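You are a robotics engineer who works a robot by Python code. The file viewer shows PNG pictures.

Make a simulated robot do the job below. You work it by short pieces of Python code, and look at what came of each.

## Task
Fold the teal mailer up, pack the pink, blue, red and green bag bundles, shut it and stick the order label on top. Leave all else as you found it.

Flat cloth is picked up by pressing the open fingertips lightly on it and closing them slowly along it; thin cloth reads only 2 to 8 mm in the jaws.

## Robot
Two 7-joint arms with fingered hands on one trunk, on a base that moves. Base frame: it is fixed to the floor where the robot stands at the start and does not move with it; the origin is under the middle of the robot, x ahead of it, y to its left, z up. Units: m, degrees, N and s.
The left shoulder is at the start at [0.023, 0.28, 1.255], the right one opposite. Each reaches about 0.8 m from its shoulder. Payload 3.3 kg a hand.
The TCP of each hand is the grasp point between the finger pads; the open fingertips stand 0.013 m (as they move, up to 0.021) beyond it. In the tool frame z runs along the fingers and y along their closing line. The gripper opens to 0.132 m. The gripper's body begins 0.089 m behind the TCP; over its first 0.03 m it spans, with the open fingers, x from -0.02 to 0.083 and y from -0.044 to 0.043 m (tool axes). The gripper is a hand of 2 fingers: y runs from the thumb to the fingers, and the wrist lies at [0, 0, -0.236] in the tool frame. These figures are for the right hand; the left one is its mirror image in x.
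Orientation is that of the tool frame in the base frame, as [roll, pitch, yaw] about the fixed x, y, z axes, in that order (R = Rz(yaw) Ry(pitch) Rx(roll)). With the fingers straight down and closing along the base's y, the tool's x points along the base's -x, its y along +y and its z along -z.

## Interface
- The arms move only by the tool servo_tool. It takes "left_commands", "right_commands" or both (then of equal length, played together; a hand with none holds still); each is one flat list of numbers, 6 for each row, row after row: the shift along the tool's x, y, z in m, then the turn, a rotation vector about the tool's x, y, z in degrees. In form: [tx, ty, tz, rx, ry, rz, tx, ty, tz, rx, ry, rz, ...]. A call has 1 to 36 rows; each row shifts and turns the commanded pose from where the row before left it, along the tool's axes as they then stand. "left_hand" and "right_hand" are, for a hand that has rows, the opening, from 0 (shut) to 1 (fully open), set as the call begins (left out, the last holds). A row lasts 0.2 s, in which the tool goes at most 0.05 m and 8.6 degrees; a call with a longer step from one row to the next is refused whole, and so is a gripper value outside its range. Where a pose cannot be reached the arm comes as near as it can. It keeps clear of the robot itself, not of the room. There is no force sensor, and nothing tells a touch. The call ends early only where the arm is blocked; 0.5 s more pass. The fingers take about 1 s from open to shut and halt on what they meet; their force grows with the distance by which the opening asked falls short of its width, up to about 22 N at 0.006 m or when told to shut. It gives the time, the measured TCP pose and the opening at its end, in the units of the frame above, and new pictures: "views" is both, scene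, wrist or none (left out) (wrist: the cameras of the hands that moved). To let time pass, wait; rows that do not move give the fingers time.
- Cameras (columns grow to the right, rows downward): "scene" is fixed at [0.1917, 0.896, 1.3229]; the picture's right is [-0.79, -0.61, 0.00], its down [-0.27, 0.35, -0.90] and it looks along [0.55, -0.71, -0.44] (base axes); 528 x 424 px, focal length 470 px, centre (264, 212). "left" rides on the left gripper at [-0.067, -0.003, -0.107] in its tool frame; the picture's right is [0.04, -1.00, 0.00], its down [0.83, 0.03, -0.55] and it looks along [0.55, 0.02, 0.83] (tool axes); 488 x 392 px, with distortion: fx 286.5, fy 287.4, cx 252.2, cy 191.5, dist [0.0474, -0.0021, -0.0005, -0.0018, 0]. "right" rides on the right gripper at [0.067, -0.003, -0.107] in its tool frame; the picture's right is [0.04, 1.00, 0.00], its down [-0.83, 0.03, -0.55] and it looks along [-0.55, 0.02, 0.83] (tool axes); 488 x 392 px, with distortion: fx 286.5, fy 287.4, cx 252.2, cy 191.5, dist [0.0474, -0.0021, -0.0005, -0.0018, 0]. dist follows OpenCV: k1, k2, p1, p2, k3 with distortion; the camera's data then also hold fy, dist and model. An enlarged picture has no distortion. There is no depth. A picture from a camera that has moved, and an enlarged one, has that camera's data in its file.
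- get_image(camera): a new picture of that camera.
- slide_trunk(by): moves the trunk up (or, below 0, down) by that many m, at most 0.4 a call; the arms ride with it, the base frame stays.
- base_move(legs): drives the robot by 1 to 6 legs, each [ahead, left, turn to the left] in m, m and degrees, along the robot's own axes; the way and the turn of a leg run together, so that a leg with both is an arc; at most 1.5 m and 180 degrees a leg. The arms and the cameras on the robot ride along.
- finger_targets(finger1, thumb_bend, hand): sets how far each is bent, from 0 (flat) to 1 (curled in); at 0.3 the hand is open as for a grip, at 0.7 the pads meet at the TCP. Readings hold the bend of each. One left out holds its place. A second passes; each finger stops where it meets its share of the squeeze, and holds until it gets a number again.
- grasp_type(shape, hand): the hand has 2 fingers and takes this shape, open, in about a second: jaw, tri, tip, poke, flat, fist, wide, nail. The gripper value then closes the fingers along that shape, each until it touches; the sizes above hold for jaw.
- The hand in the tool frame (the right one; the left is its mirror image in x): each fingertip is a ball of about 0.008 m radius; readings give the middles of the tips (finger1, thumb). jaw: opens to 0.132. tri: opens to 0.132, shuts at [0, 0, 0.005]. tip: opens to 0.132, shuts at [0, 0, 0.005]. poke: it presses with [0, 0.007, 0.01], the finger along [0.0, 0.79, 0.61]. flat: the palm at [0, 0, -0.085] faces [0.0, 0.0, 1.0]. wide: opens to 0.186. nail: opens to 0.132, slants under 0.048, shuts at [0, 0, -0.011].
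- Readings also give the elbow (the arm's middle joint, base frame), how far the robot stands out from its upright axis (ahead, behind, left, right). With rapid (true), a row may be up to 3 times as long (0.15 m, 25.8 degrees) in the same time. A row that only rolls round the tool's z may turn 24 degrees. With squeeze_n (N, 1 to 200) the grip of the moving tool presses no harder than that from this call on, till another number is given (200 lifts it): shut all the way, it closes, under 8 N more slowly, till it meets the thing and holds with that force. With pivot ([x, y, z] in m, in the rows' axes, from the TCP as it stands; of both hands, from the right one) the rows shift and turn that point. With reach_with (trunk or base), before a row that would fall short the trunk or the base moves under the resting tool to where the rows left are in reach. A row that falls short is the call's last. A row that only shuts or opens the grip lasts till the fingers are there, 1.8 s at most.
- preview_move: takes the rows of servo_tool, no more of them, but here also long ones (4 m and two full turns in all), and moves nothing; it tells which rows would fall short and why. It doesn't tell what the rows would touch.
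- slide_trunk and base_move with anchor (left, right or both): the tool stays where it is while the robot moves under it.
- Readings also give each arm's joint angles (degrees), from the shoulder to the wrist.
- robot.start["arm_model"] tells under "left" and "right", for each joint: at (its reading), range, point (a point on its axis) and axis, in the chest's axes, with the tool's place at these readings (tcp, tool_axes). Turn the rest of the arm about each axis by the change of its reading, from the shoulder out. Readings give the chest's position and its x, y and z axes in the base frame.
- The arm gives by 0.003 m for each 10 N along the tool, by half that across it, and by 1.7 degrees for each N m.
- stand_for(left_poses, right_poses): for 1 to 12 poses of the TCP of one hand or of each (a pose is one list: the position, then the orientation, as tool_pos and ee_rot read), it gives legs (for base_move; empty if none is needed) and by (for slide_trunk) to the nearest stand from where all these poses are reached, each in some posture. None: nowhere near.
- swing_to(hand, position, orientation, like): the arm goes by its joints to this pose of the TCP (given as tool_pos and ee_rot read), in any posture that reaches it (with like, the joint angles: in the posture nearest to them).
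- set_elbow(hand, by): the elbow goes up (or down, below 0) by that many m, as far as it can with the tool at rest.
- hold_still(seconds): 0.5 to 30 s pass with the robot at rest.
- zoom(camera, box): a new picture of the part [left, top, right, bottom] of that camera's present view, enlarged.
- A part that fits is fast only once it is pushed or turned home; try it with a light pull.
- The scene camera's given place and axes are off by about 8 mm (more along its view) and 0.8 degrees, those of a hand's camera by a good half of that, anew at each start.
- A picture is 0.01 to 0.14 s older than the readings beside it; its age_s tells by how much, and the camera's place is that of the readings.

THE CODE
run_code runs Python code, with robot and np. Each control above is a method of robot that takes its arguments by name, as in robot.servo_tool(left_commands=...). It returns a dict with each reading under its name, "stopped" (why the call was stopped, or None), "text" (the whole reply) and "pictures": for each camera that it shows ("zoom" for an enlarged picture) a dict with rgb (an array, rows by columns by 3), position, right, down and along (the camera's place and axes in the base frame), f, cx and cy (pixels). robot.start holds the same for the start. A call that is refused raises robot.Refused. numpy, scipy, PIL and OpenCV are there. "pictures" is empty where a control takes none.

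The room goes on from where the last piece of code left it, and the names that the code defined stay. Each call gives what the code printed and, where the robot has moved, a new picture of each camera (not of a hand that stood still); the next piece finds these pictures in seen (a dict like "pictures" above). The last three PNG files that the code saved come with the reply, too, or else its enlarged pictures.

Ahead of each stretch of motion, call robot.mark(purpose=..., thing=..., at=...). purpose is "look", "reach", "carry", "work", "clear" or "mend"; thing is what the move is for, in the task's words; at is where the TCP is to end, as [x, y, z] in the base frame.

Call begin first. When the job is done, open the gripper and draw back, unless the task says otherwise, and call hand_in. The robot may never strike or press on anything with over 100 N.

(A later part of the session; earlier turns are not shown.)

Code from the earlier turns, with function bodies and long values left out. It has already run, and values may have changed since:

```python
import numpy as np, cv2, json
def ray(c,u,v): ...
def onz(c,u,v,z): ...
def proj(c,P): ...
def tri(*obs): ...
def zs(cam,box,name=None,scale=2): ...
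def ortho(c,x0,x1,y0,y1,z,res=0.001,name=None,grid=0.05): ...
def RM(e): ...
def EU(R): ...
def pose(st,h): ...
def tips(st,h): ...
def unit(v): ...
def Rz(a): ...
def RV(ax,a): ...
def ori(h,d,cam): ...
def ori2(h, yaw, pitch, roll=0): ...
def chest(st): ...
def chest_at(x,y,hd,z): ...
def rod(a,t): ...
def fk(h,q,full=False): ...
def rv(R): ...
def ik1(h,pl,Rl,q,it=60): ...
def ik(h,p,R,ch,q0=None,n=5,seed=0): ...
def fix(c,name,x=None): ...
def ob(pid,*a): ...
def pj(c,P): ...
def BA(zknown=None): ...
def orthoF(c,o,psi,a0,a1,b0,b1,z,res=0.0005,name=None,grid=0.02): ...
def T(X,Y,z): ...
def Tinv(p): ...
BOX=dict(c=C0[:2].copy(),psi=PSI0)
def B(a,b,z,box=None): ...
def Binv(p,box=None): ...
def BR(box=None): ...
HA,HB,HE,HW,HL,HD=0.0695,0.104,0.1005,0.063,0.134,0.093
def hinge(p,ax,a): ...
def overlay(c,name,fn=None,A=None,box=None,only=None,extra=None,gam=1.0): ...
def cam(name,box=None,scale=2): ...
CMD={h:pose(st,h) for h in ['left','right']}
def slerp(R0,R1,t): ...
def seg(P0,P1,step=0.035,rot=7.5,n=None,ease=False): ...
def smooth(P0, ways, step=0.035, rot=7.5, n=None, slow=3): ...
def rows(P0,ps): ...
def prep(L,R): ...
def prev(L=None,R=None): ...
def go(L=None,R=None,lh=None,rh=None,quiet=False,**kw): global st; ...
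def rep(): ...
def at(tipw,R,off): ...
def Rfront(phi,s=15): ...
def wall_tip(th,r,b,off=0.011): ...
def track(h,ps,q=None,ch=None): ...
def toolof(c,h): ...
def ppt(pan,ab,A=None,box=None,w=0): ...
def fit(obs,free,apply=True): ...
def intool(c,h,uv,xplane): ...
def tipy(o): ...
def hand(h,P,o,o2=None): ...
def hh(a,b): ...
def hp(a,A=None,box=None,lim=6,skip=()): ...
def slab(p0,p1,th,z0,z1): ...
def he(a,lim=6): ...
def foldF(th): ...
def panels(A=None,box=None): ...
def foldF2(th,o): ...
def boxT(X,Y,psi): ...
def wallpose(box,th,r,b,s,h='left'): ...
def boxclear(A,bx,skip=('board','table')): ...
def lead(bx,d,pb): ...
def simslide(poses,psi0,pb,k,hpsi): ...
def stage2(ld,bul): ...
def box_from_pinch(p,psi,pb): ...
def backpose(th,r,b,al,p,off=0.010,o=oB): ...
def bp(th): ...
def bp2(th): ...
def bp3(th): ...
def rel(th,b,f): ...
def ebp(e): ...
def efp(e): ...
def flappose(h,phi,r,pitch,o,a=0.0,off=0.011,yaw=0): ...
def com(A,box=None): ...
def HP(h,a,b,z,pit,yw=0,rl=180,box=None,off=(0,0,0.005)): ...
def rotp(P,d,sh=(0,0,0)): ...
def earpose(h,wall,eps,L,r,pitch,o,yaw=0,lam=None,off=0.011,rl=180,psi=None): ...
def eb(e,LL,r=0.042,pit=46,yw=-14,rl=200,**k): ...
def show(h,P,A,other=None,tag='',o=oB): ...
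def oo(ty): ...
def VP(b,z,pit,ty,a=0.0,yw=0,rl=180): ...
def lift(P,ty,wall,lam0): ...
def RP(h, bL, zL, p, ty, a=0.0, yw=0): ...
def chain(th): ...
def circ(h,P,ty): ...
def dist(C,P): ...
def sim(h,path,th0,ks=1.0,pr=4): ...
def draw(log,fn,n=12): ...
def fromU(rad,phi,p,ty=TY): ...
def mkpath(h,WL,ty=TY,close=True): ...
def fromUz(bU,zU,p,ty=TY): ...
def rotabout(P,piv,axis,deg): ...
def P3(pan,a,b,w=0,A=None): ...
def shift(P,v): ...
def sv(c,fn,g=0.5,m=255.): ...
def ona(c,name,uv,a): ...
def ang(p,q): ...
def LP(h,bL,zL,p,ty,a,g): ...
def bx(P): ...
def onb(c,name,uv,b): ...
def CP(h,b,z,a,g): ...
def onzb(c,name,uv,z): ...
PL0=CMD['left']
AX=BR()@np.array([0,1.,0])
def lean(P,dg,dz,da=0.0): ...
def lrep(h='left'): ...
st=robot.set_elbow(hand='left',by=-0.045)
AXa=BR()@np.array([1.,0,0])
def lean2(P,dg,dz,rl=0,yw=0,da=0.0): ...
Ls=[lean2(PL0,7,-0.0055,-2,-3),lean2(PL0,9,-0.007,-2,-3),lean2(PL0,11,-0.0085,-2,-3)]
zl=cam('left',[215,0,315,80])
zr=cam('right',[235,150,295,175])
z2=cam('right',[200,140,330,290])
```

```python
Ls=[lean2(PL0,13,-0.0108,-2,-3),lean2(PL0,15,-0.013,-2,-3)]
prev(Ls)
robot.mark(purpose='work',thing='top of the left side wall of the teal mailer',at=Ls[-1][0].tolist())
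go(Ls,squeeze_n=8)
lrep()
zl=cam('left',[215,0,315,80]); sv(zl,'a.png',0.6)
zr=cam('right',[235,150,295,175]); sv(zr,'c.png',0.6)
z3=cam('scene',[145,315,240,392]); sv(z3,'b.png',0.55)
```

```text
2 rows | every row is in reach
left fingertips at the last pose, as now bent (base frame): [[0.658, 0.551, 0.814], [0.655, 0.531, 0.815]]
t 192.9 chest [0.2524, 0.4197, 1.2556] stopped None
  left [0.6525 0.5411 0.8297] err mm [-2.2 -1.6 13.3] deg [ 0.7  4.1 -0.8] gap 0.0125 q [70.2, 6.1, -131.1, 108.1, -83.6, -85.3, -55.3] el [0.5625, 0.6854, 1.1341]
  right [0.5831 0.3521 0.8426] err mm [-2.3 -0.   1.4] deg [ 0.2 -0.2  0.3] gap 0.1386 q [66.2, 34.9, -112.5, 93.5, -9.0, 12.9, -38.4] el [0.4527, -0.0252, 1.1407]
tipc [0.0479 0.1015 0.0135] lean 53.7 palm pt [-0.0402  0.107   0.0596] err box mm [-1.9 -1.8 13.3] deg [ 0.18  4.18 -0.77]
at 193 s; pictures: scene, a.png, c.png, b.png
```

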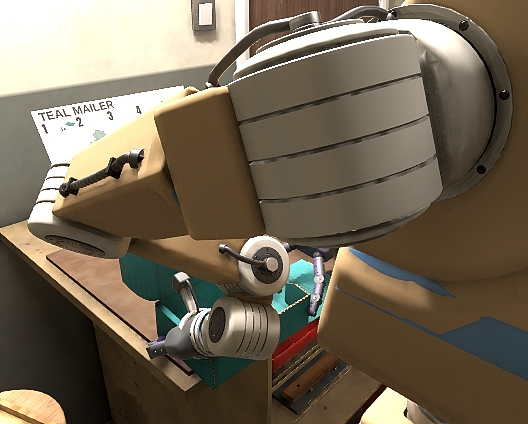

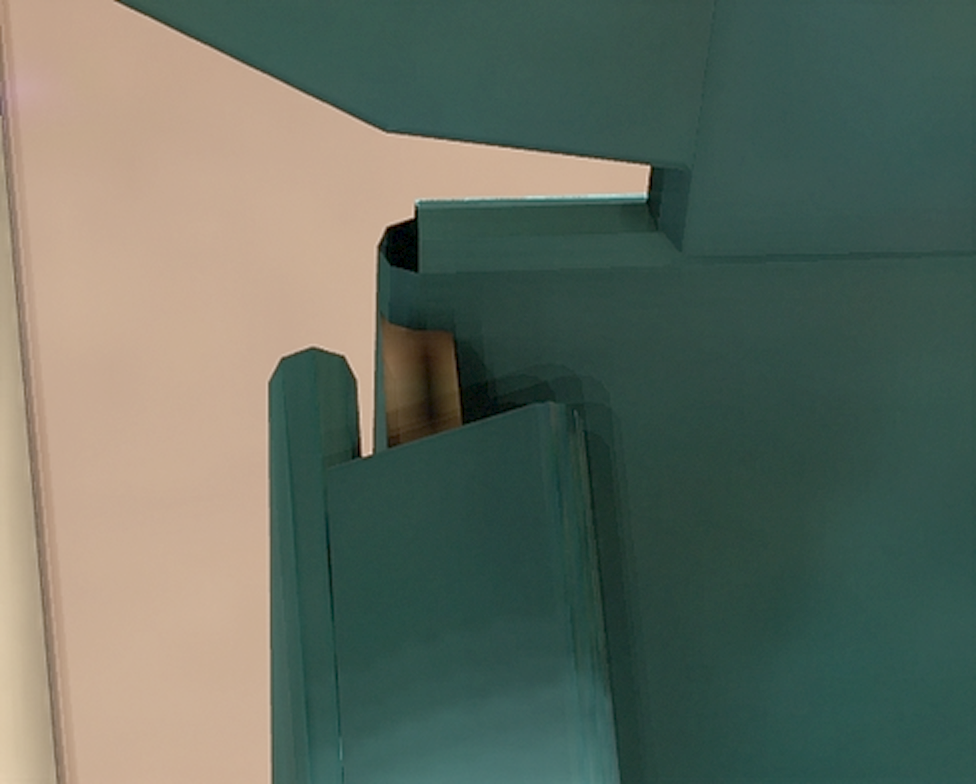

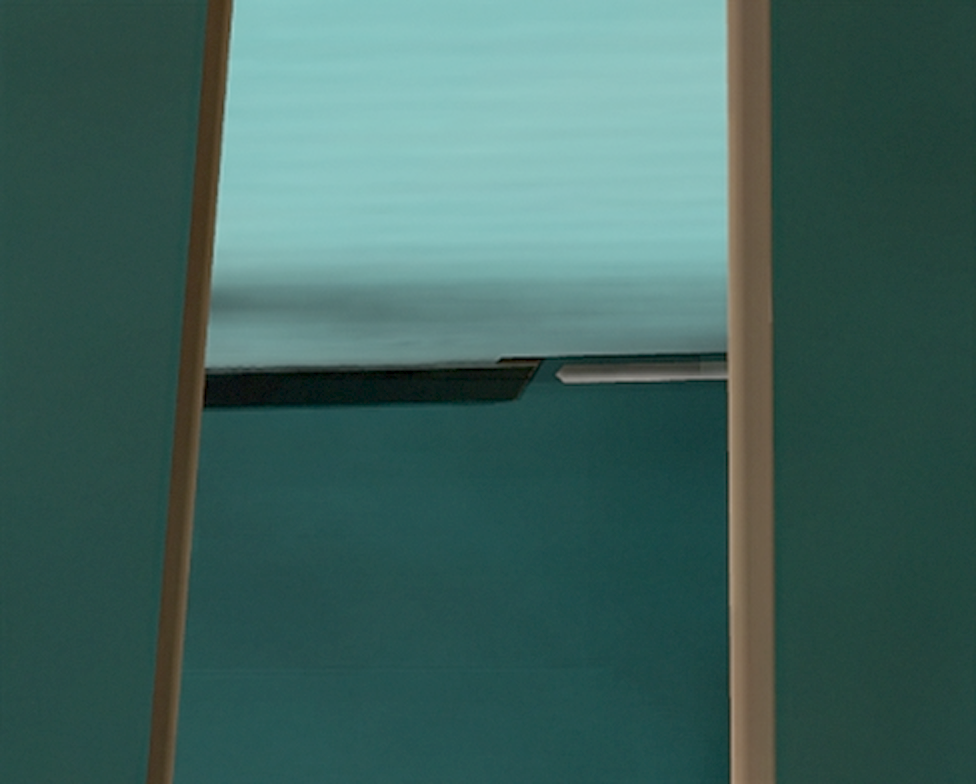

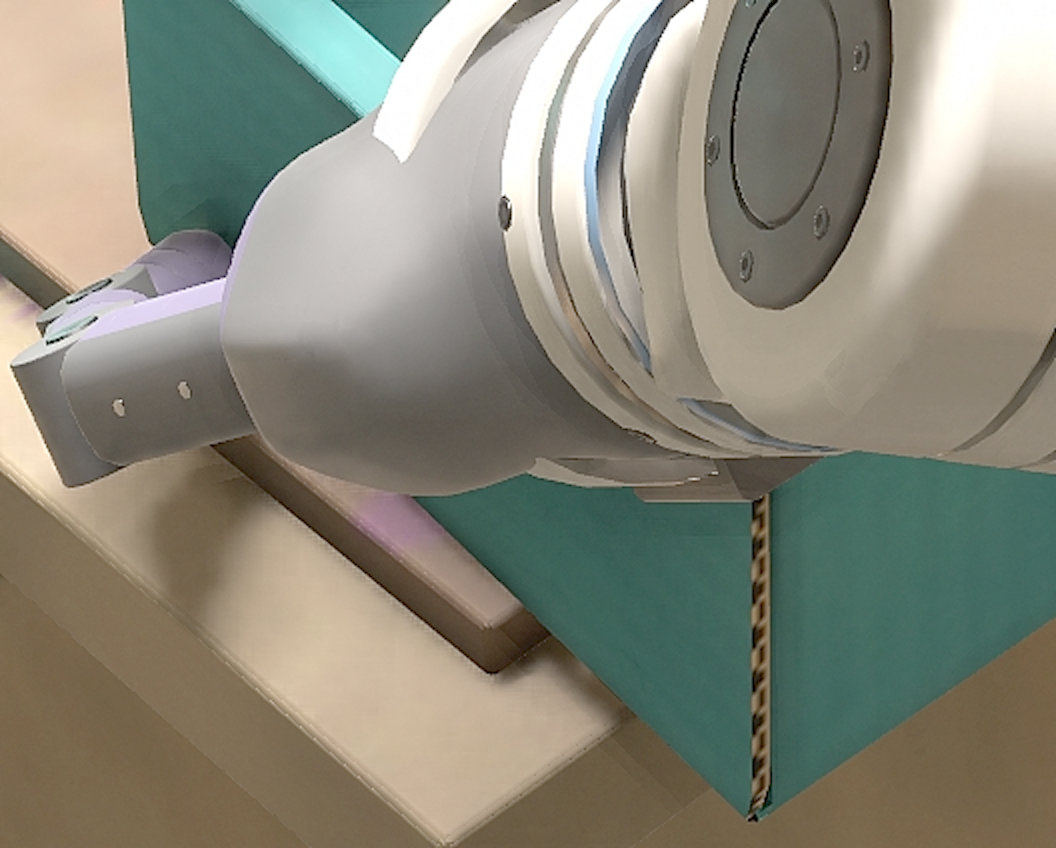

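```python
Pu=lean2(PL0,7,-0.004,-2,-3)
piv=B(0,-0.094,0.03)
def yawabout(P,piv,d): return (piv+Rz(d)@(P[0]-piv),Rz(d)@P[1])
DY=-7.5
Ls=seg(CMD['left'],Pu,n=2)+[yawabout(Pu,piv,DY*t) for t in (0.3,0.65,0.9,1.0)]
Rs=[CMD['right']]*2+[yawabout(CMD['right'],piv,DY*t) for t in (0.3,0.65,0.9,1.0)]
prev(Ls,Rs)
robot.mark(purpose='mend',thing='teal mailer',at=Ls[-1][0].tolist())
go(Ls,Rs,squeeze_n=12)
c_=piv+Rz(DY)@(B(0,0,0)-piv);BOX.update(c=c_[:2],psi=BOX['psi']+DY);print(BOX)
AX=Rz(DY)@AX;AXa=Rz(DY)@AXa;PL0=yawabout(PL0,piv,DY)
lrep()
c3=cam('right');c2=cam('left')
overlay(c3,'right','c.png',gam=0.6,only=['base','front','back','il']);overlay(c2,'left','l.png',gam=0.6,only=['base','front','back','ol','sl'])
zl=cam('left',[215,0,315,80]); sv(zl,'a.png',0.6)
```

```text
6 rows | left hand would fall short: row 4 (row 4: joint 3 at its end (1 is at the shoulder); short by 0.007 m and 2.0 degrees; another posture of the arm reaches the last pose; with reach_with the robot looks for a place from which the rows are in reach)
left fingertips at the last pose, as now bent (base frame): [[0.684, 0.54, 0.823], [0.678, 0.52, 0.824]]
right fingertips at the last pose, as now bent (base frame): [[0.508, 0.373, 0.841], [0.662, 0.335, 0.841]]
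t 194.3 chest [0.2536, 0.421, 1.2543] stopped None
  left [0.6637 0.5387 0.826 ] err mm [-15.5   7.1   0.1] deg [0.1 0.4 4.5] gap 0.0103 q [84.6, 5.0, -146.5, 113.0, -36.7, -74.9, -87.1] el [0.5835, 0.6795, 1.2002]
  right [0.5835 0.3516 0.843 ] err mm [-1.8 -0.2  1.8] deg [0.2 0.1 3.2] gap 0.1386 q [64.5, 36.9, -111.7, 97.3, -6.9, 7.2, -36.8] el [0.4445, -0.0309, 1.1344]
{'c': array([0.6076, 0.4436]), 'psi': -15.1}
tipc [0.0332 0.1065 0.0096] lean 49.6 palm pt [-0.0515  0.1044  0.062 ] err box mm [-16.9   2.8   0.1] deg [-0.05  0.4   4.51]
at 194 s; pictures: scene, right, left, c.png, l.png, a.png
```

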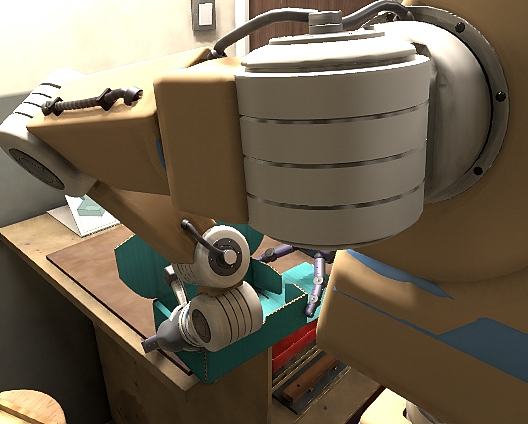

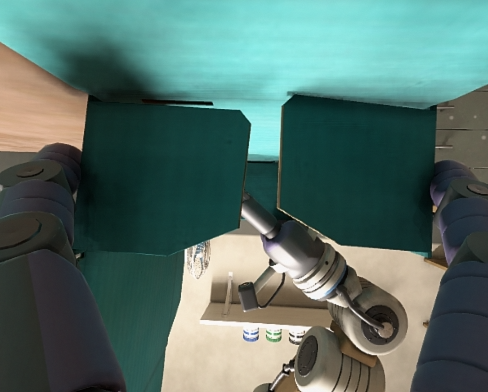

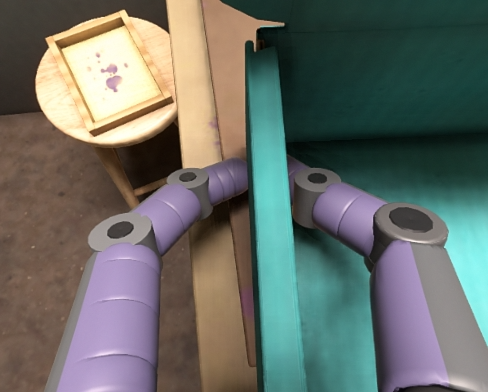

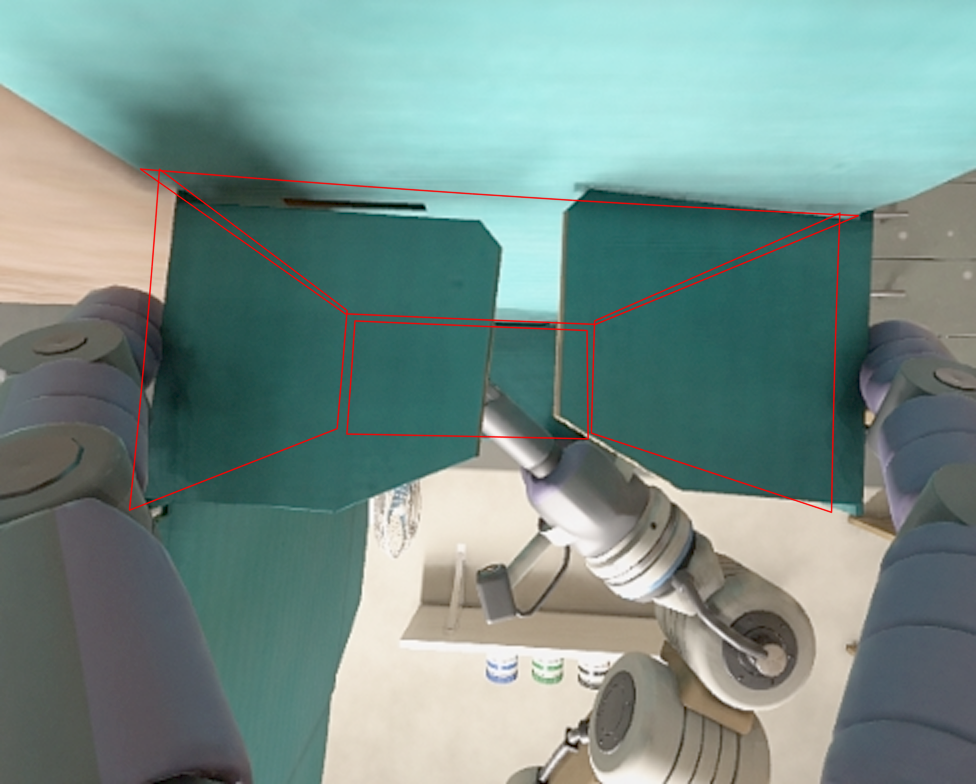

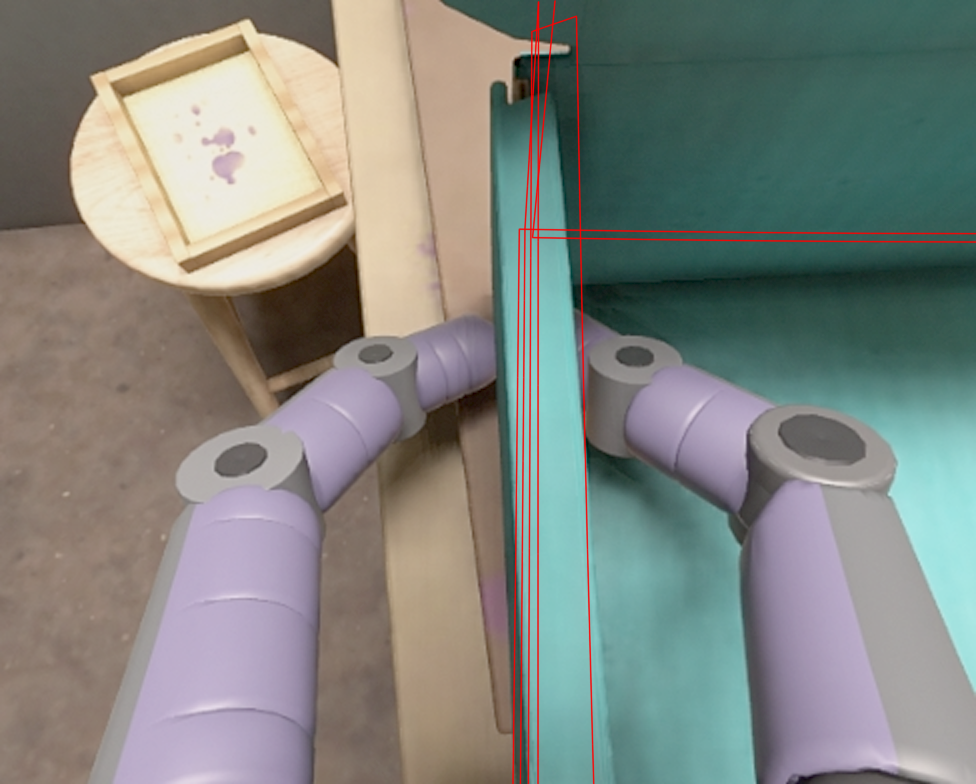

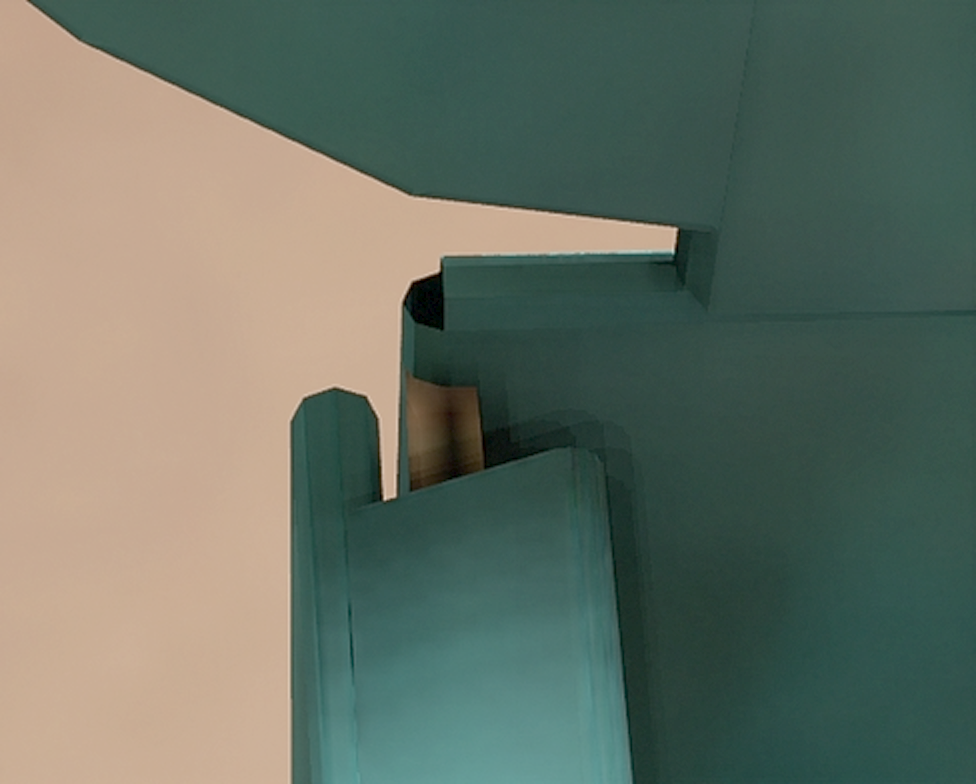

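```python
print([l for l in st['text'].split('\n') if 'reach' in l or 'short' in l], list(st.keys()))
CMD['right']=Rs[3]
p,R=pose(st,'left');CMD['left']=(p+np.array([0.0005,0.001,-0.0003]),R)
BOX.update(c=np.array([0.6005,0.4455]),psi=-10.8)
obs=[('right',c3,(177,191),'back',(HA+0.003,-HE-0.0015,-0.003)),('right',c3,(874,212),'front',(-HA-0.003,-HE-0.0015,-0.003)),('right',c3,(862,516),'front',(-HA-0.0605,-HE-0.0015,-0.003)),('right',c3,(147,498),'back',(HA+0.0605,-HE-0.0015,-0.003)),
('left',zl,(443,257),'back',(HA+0.0635,HE,-0.003)),('left',zl,(336,388),'ol',(0.0705,0.1675,-0.0015)),('left',c2,(528,780),'ol',(-0.012,0.1675,-0.003))]
fit(obs[:6],['x','y','psi','front','back'])
overlay(c2,'left','l.png',gam=0.6,only=['base','front','back','ol','sl'])
AX=BR()@np.array([0,1.,0]);AXa=BR()@np.array([1.,0,0]);PL0=CMD['left'];lrep()
def pv(L=None,R=None,show=True):
    d,n=prep(L,R)
    if n>36: d={h:[ps[i] for i in np.unique(np.linspace(0,n-1,36).round().astype(int))] for h,ps in d.items()}
    t=robot.preview_move(**{h+'_commands':rows(CMD[h],ps) for h,ps in d.items()})['text'];ok='fall short' not in t
    if show or not ok: print(n,'rows |',[l[:260] for l in t.split('\n') if 'fingertips' not in l])
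    return ok
for rl,yw in [(0,0),(2,3),(0,3),(3,0),(-3,0)]:
    print(rl,yw);pv([lean2(PL0,2,-0.001,rl/2,yw/2),lean2(PL0,4,-0.003,rl,yw),lean2(PL0,6.5,-0.006,rl,yw)])
```

```text
['left hand out of reach, approached as far as the arm can: row 4 (row 4: joint 3 at its end (1 is at the shoulder); short by 0.007 m and 2.0 degrees)'] ['stopped', 'text', 'clock', 'left_tool_pos', 'left_ee_rot', 'left_finger_gap', 'left_shape', 'left_bend', 'left_fingertips', 'left_joint angles', 'left_elbow', 'left hand out of reach, approached as far as the arm can', 'right_tool_pos', 'right_ee_rot', 'right_finger_gap', 'right_shape', 'right_bend', 'right_fingertips', 'right_joint angles', 'right_elbow', "left joints allow a turn about the tool's z of", "right joints allow a turn about the tool's z of", 'trunk travel left (down, up)', 'robot x, y, heading', 'stands out', 'chest position', 'chest axes', 'pictures']
delta {'x': np.float64(-1.0), 'y': np.float64(1.9), 'psi': np.float64(-1.6), 'front': np.float64(2.3), 'back': np.float64(-0.2)} res mm [-0.9  0.1  1.8  3.3  0.  -3.1 -0.1 -2.   0.1  0.4 -0.6 -0.5]
{'c': array([0.5995, 0.4474]), 'psi': np.float64(-12.392908680462766)} [ 0.0192 -0.1119  0.    ] {'front': 92.3, 'back': 86.8, 'lid': 1.9, 'efl': 90.0, 'efr': 78.0, 'ebl': 90.0, 'ebr': 79.0, 'ol': 89.5, 'sl': 68.0, 'il': 112.0, 'roll': -0.1, 'dz': 0.0}
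tipc [0.0469 0.1028 0.0096] lean 49.6 palm pt [-0.0378  0.1047  0.062 ] err box mm [-0.3 -1.1  0.3] deg [0. 0. 0.]
0 0
3 rows | ['every row is in reach']
2 3
3 rows | ['every row is in reach']
0 3
3 rows | ['every row is in reach']
3 0
3 rows | ['every row is in reach']
-3 0
3 rows | ['every row is in reach']
at 194 s; pictures: scene, l.png
```

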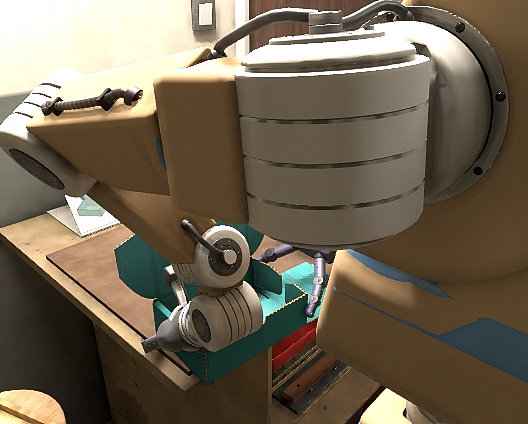

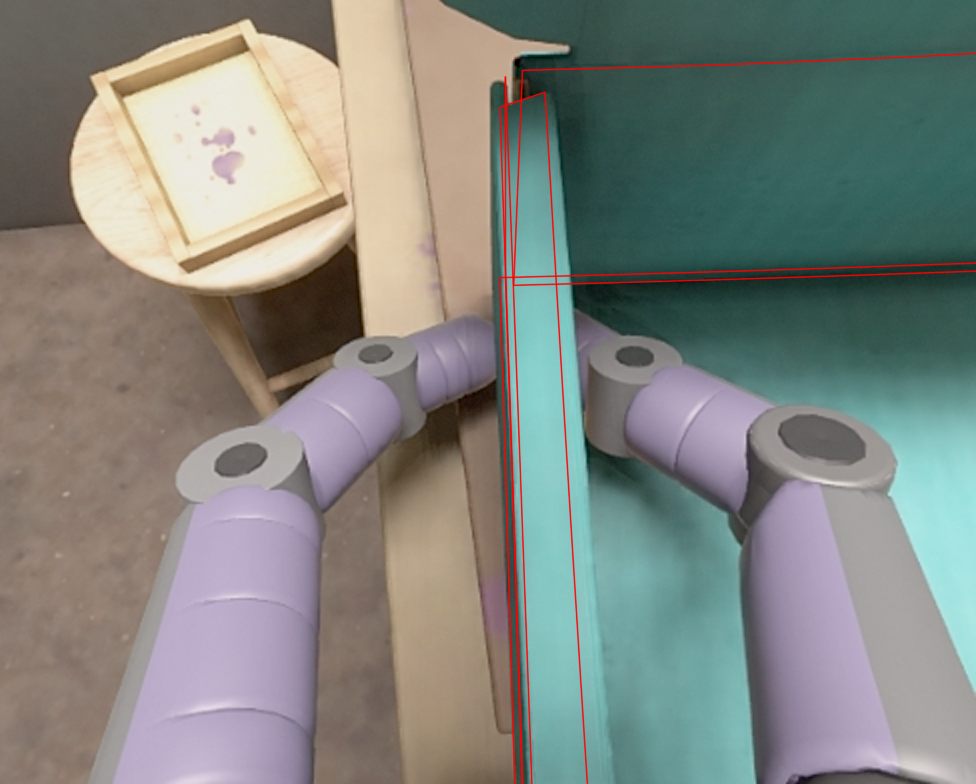

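```python
def P2(dg,dz,rl=9,yw=1.0,db=0.0): return shift(lean2(PL0,dg,dz,rl,yw),BR()@np.array([0,db,0]))
Ls=[P2(0,0.0015,4.5,0.5,-0.001),P2(0,0.003,9,1,-0.002)]
ok=pv(Ls+[P2(3,0.0),P2(6,-0.003)])
if ok:
    robot.mark(purpose='work',thing='left inner wall of the teal mailer',at=Ls[-1][0].tolist())
    go(Ls,lh=0.10,squeeze_n=10);lrep()
    zl=cam('left',[225,130,315,260]); sv(zl,'a.png',0.6)
    zr=cam('right',[235,150,295,175]); sv(zr,'c.png',0.6)
```

```text
4 rows | ['every row is in reach']
t 195.5 chest [0.2541, 0.4212, 1.2543] stopped None
  left [0.6639 0.5347 0.8276] err mm [ 0.2 -2.5 -1.1] deg [ 0.2 -0.2 -0.1] gap 0.0135 q [63.6, 17.1, -111.9, 107.9, -66.9, -84.0, -101.3] el [0.5523, 0.7356, 1.1158]
  right [0.584  0.3529 0.8416] err mm [-1.3  1.   0.4] deg [0.3 0.3 0.1] gap 0.139 q [64.3, 37.0, -111.6, 97.6, -6.8, 6.8, -36.5] el [0.4457, -0.0341, 1.1344]
tipc [0.0479 0.0995 0.0112] lean 49.9 palm pt [-0.0368  0.0916  0.0631] err box mm [ 0.8 -2.4 -1.1] deg [ 0.24 -0.13 -0.11]
at 195 s; pictures: scene, left, a.png, c.png
```

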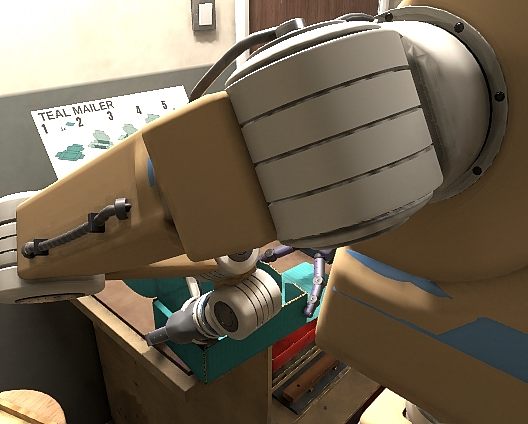

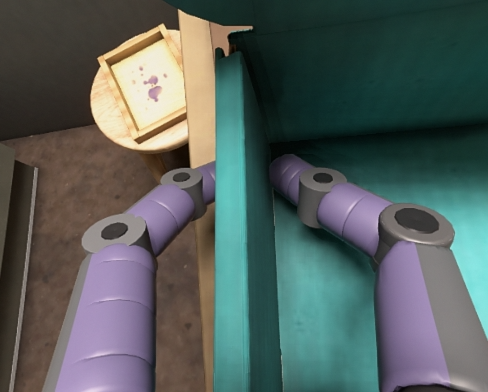

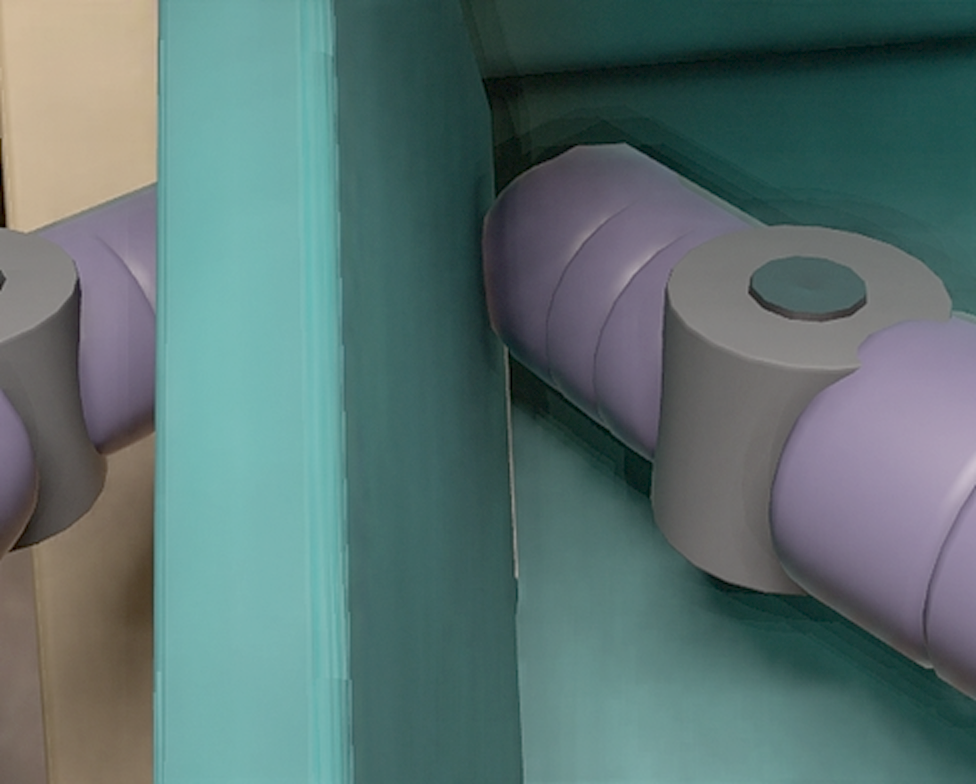

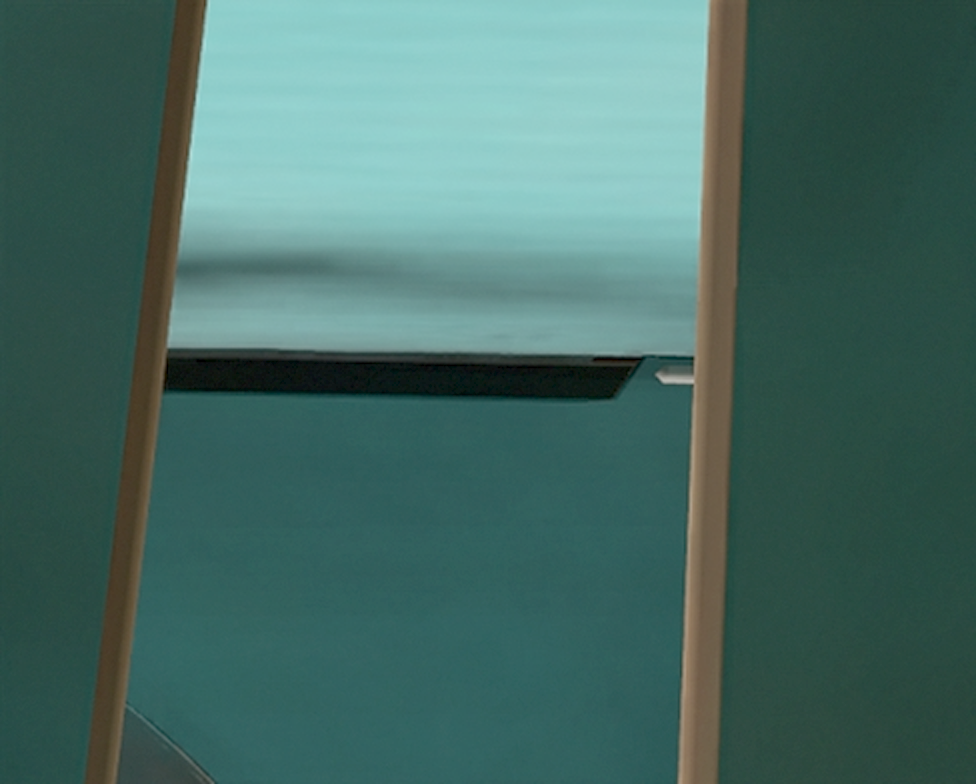

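```python
Ls=[P2(2.5,0.001,db=-0.001),P2(5,-0.001,db=-0.0005)]
if pv(Ls):
    robot.mark(purpose='work',thing='top of the left side wall of the teal mailer',at=Ls[-1][0].tolist())
    go(Ls,quiet=True);lrep()
    zl0=cam('left',[255,170,305,250]); sv(zl0,'a.png',0.6)
    go([Ls[-1]]*2,lh=0.0,squeeze_n=6);lrep()
    zl=cam('left',[255,170,305,250]); sv(zl,'b.png',0.6)
    zr=cam('right',[235,150,295,175]); sv(zr,'c.png',0.6)
```

```text
2 rows | ['every row is in reach']
tipc [0.049  0.1016 0.0119] lean 53.3 palm pt [-0.0386  0.0935  0.0587] err box mm [ 1.9 -1.9  3.8] deg [0.51 1.42 0.61]
t 197.3 chest [0.2521, 0.4192, 1.2538] stopped None
  left [0.6651 0.5341 0.8271] err mm [ 1.4 -4.7  2.8] deg [0.8 1.4 0.5] gap 0.0109 q [65.5, 14.8, -118.4, 106.7, -63.2, -86.6, -98.3] el [0.5558, 0.7249, 1.1199]
  right [0.5831 0.3516 0.8424] err mm [-2.2 -0.3  1.2] deg [0.3 0.2 0.1] gap 0.1411 q [64.3, 36.8, -111.6, 97.3, -6.8, 6.8, -36.5] el [0.4425, -0.0299, 1.1339]
tipc [0.0494 0.0992 0.0109] lean 53.2 palm pt [-0.0381  0.0913  0.0578] err box mm [ 2.3 -4.3  2.8] deg [0.47 1.53 0.53]
at 197 s; pictures: scene, left, a.png, b.png, c.png
```

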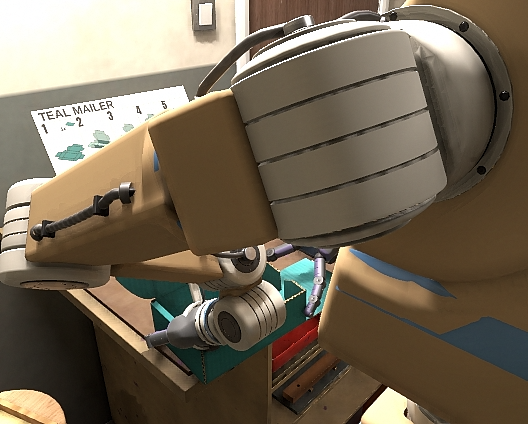

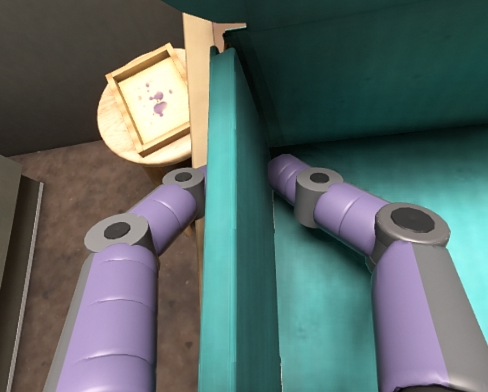

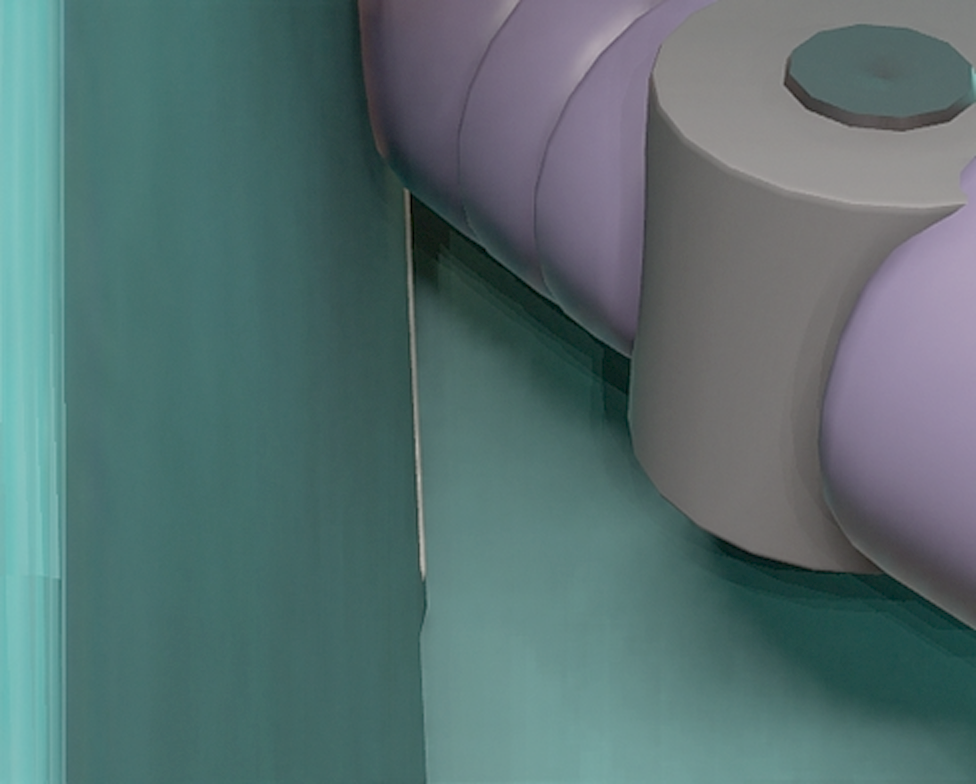

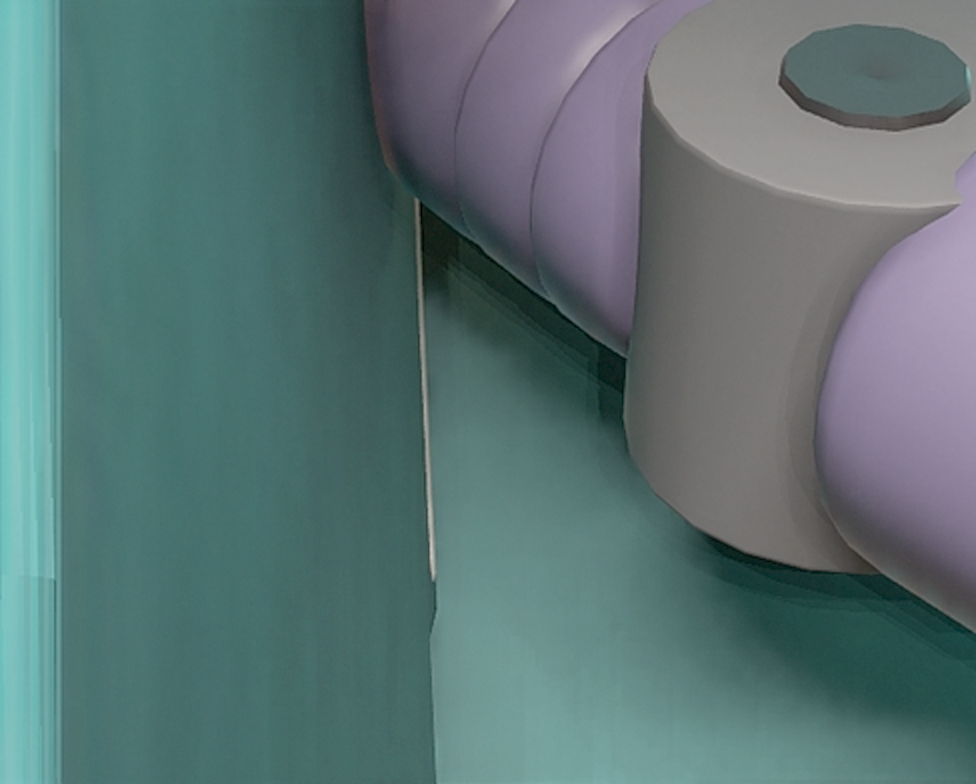

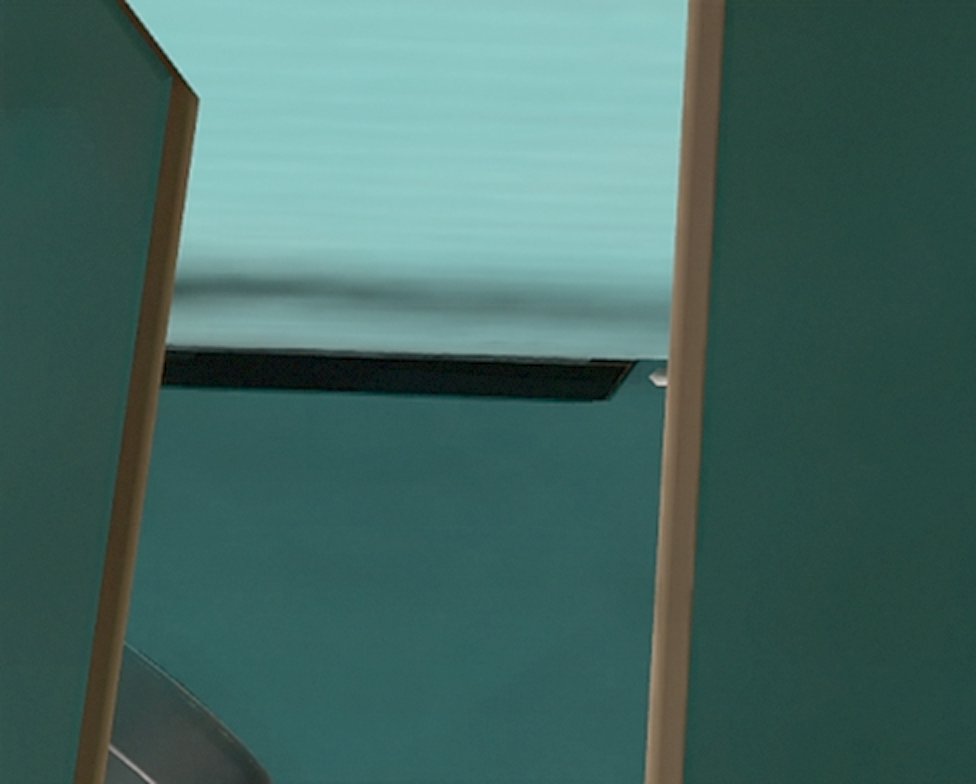

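```python
def band(z,cols=(300,450)):
    g=z['rgb'][:,cols[0]:cols[1],1].astype(float).mean(1);i=np.argmin(g[250:520])+250;ref=np.median(g[i+45:i+70]);thr=(g[i]+ref)/2
    k=np.where(g[i-60:i+60]<thr)[0];return len(k),round(g[i]),round(ref)
print(band(zr))
ims=[]
for sq in (9,12,15):
    go([CMD['left']]*2,lh=0.0,squeeze_n=sq,quiet=True);lrep()
    zl=cam('left',[255,170,305,250]);zr=cam('right',[235,150,295,175]);b_=band(zr)
    print(sq,st['left_finger_gap'],st['left_fingertips'],b_,[l for l in st['text'].split('\n') if 'click' in l.lower()])
    ims.append(np.vstack([zl['rgb'][150:700,280:600],zr['rgb'][280:480,420:740]]))
    if b_[0]<28: break
sv({'rgb':np.hstack(ims)},'a.png',0.6)
c3=cam('right');sv(c3,'r.png',0.6)
z=cam('left',[185,0,285,80]); sv(z,'b.png',0.6)
```

```text
(39, 2, 48)
tipc [0.0494 0.0992 0.0107] lean 53.2 palm pt [-0.0381  0.0911  0.0576] err box mm [ 2.3 -4.3  2.6] deg [0.53 1.52 0.61]
9 0.0109 [[-0.0001, 0.0118, 0.0041], [0.0002, -0.0114, 0.0044]] (40, 3, 49) []
tipc [0.0493 0.0991 0.0108] lean 53.2 palm pt [-0.0382  0.0911  0.0577] err box mm [ 2.3 -4.4  2.7] deg [0.53 1.52 0.51]
12 0.0098 [[-0.0001, 0.0118, 0.0041], [-0.0003, -0.0094, 0.0042]] (39, 2, 48) []
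tipc [0.0496 0.0997 0.0105] lean 53.5 palm pt [-0.0382  0.0916  0.0569] err box mm [ 2.5 -3.8  2.4] deg [0.54 1.21 0.59]
15 0.0092 [[0.0003, 0.0113, 0.0041], [-0.0007, -0.0087, 0.0026]] (35, 3, 52) []
at 200 s; pictures: scene, a.png, r.png, b.png
```

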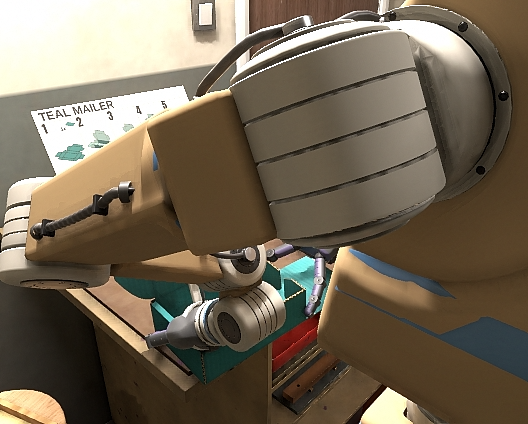

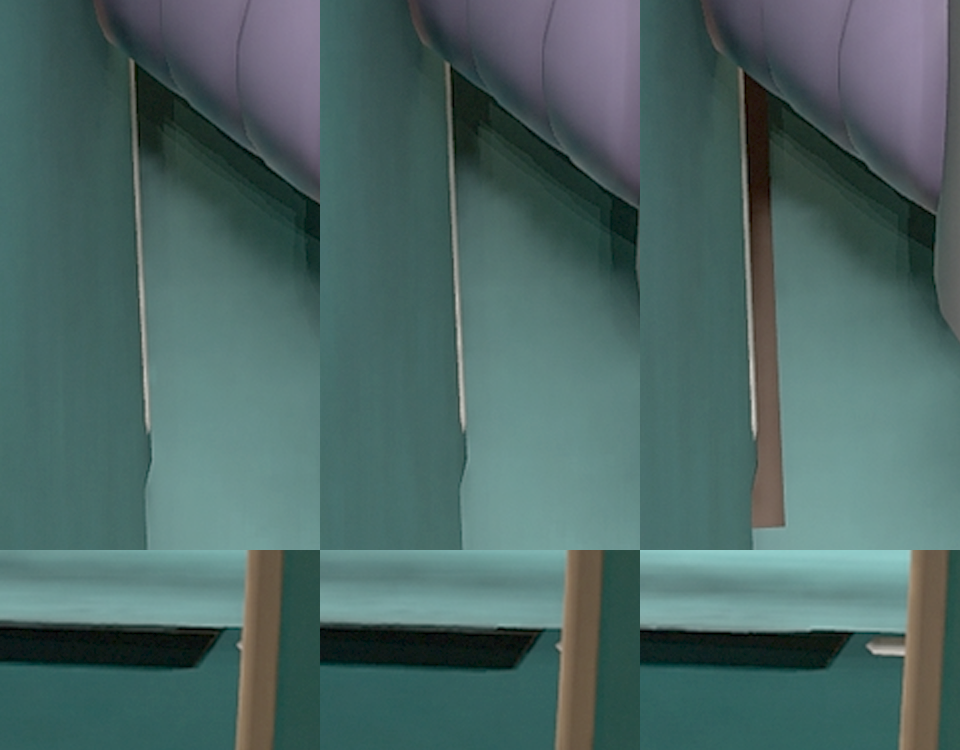

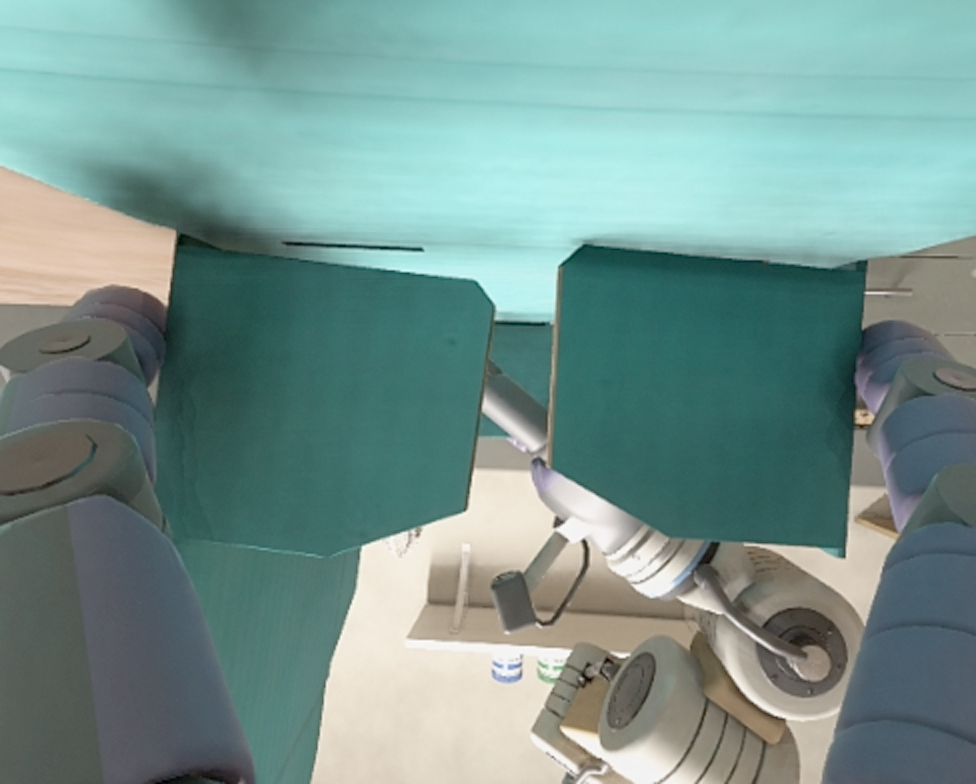

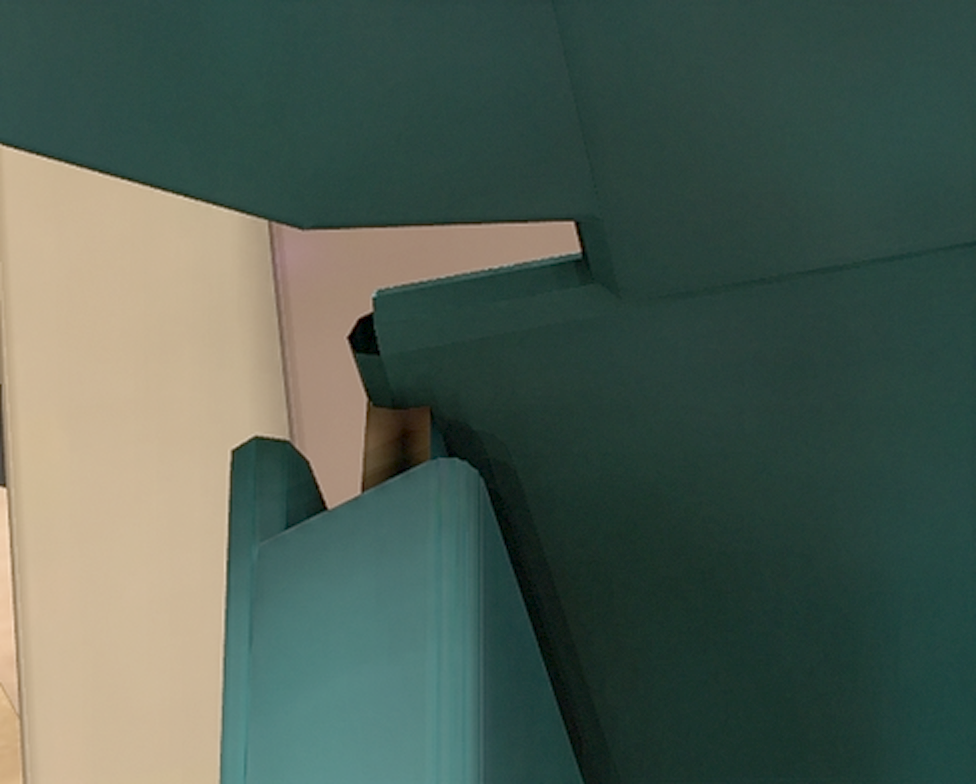

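```python
z=cam('left',[240,300,320,392]); sv(z,'a.png',0.6)
z2=cam('left',[265,195,295,235]); sv(z2,'b.png',0.6)
z3=cam('scene',[135,240,335,400]); sv(z3,'c.png',0.6)
print(np.round(Binv(fix(z,'left')['position']),4))
```

```text
[-0.0006  0.0861  0.1282]
at 200 s; pictures: a.png, b.png, c.png
```

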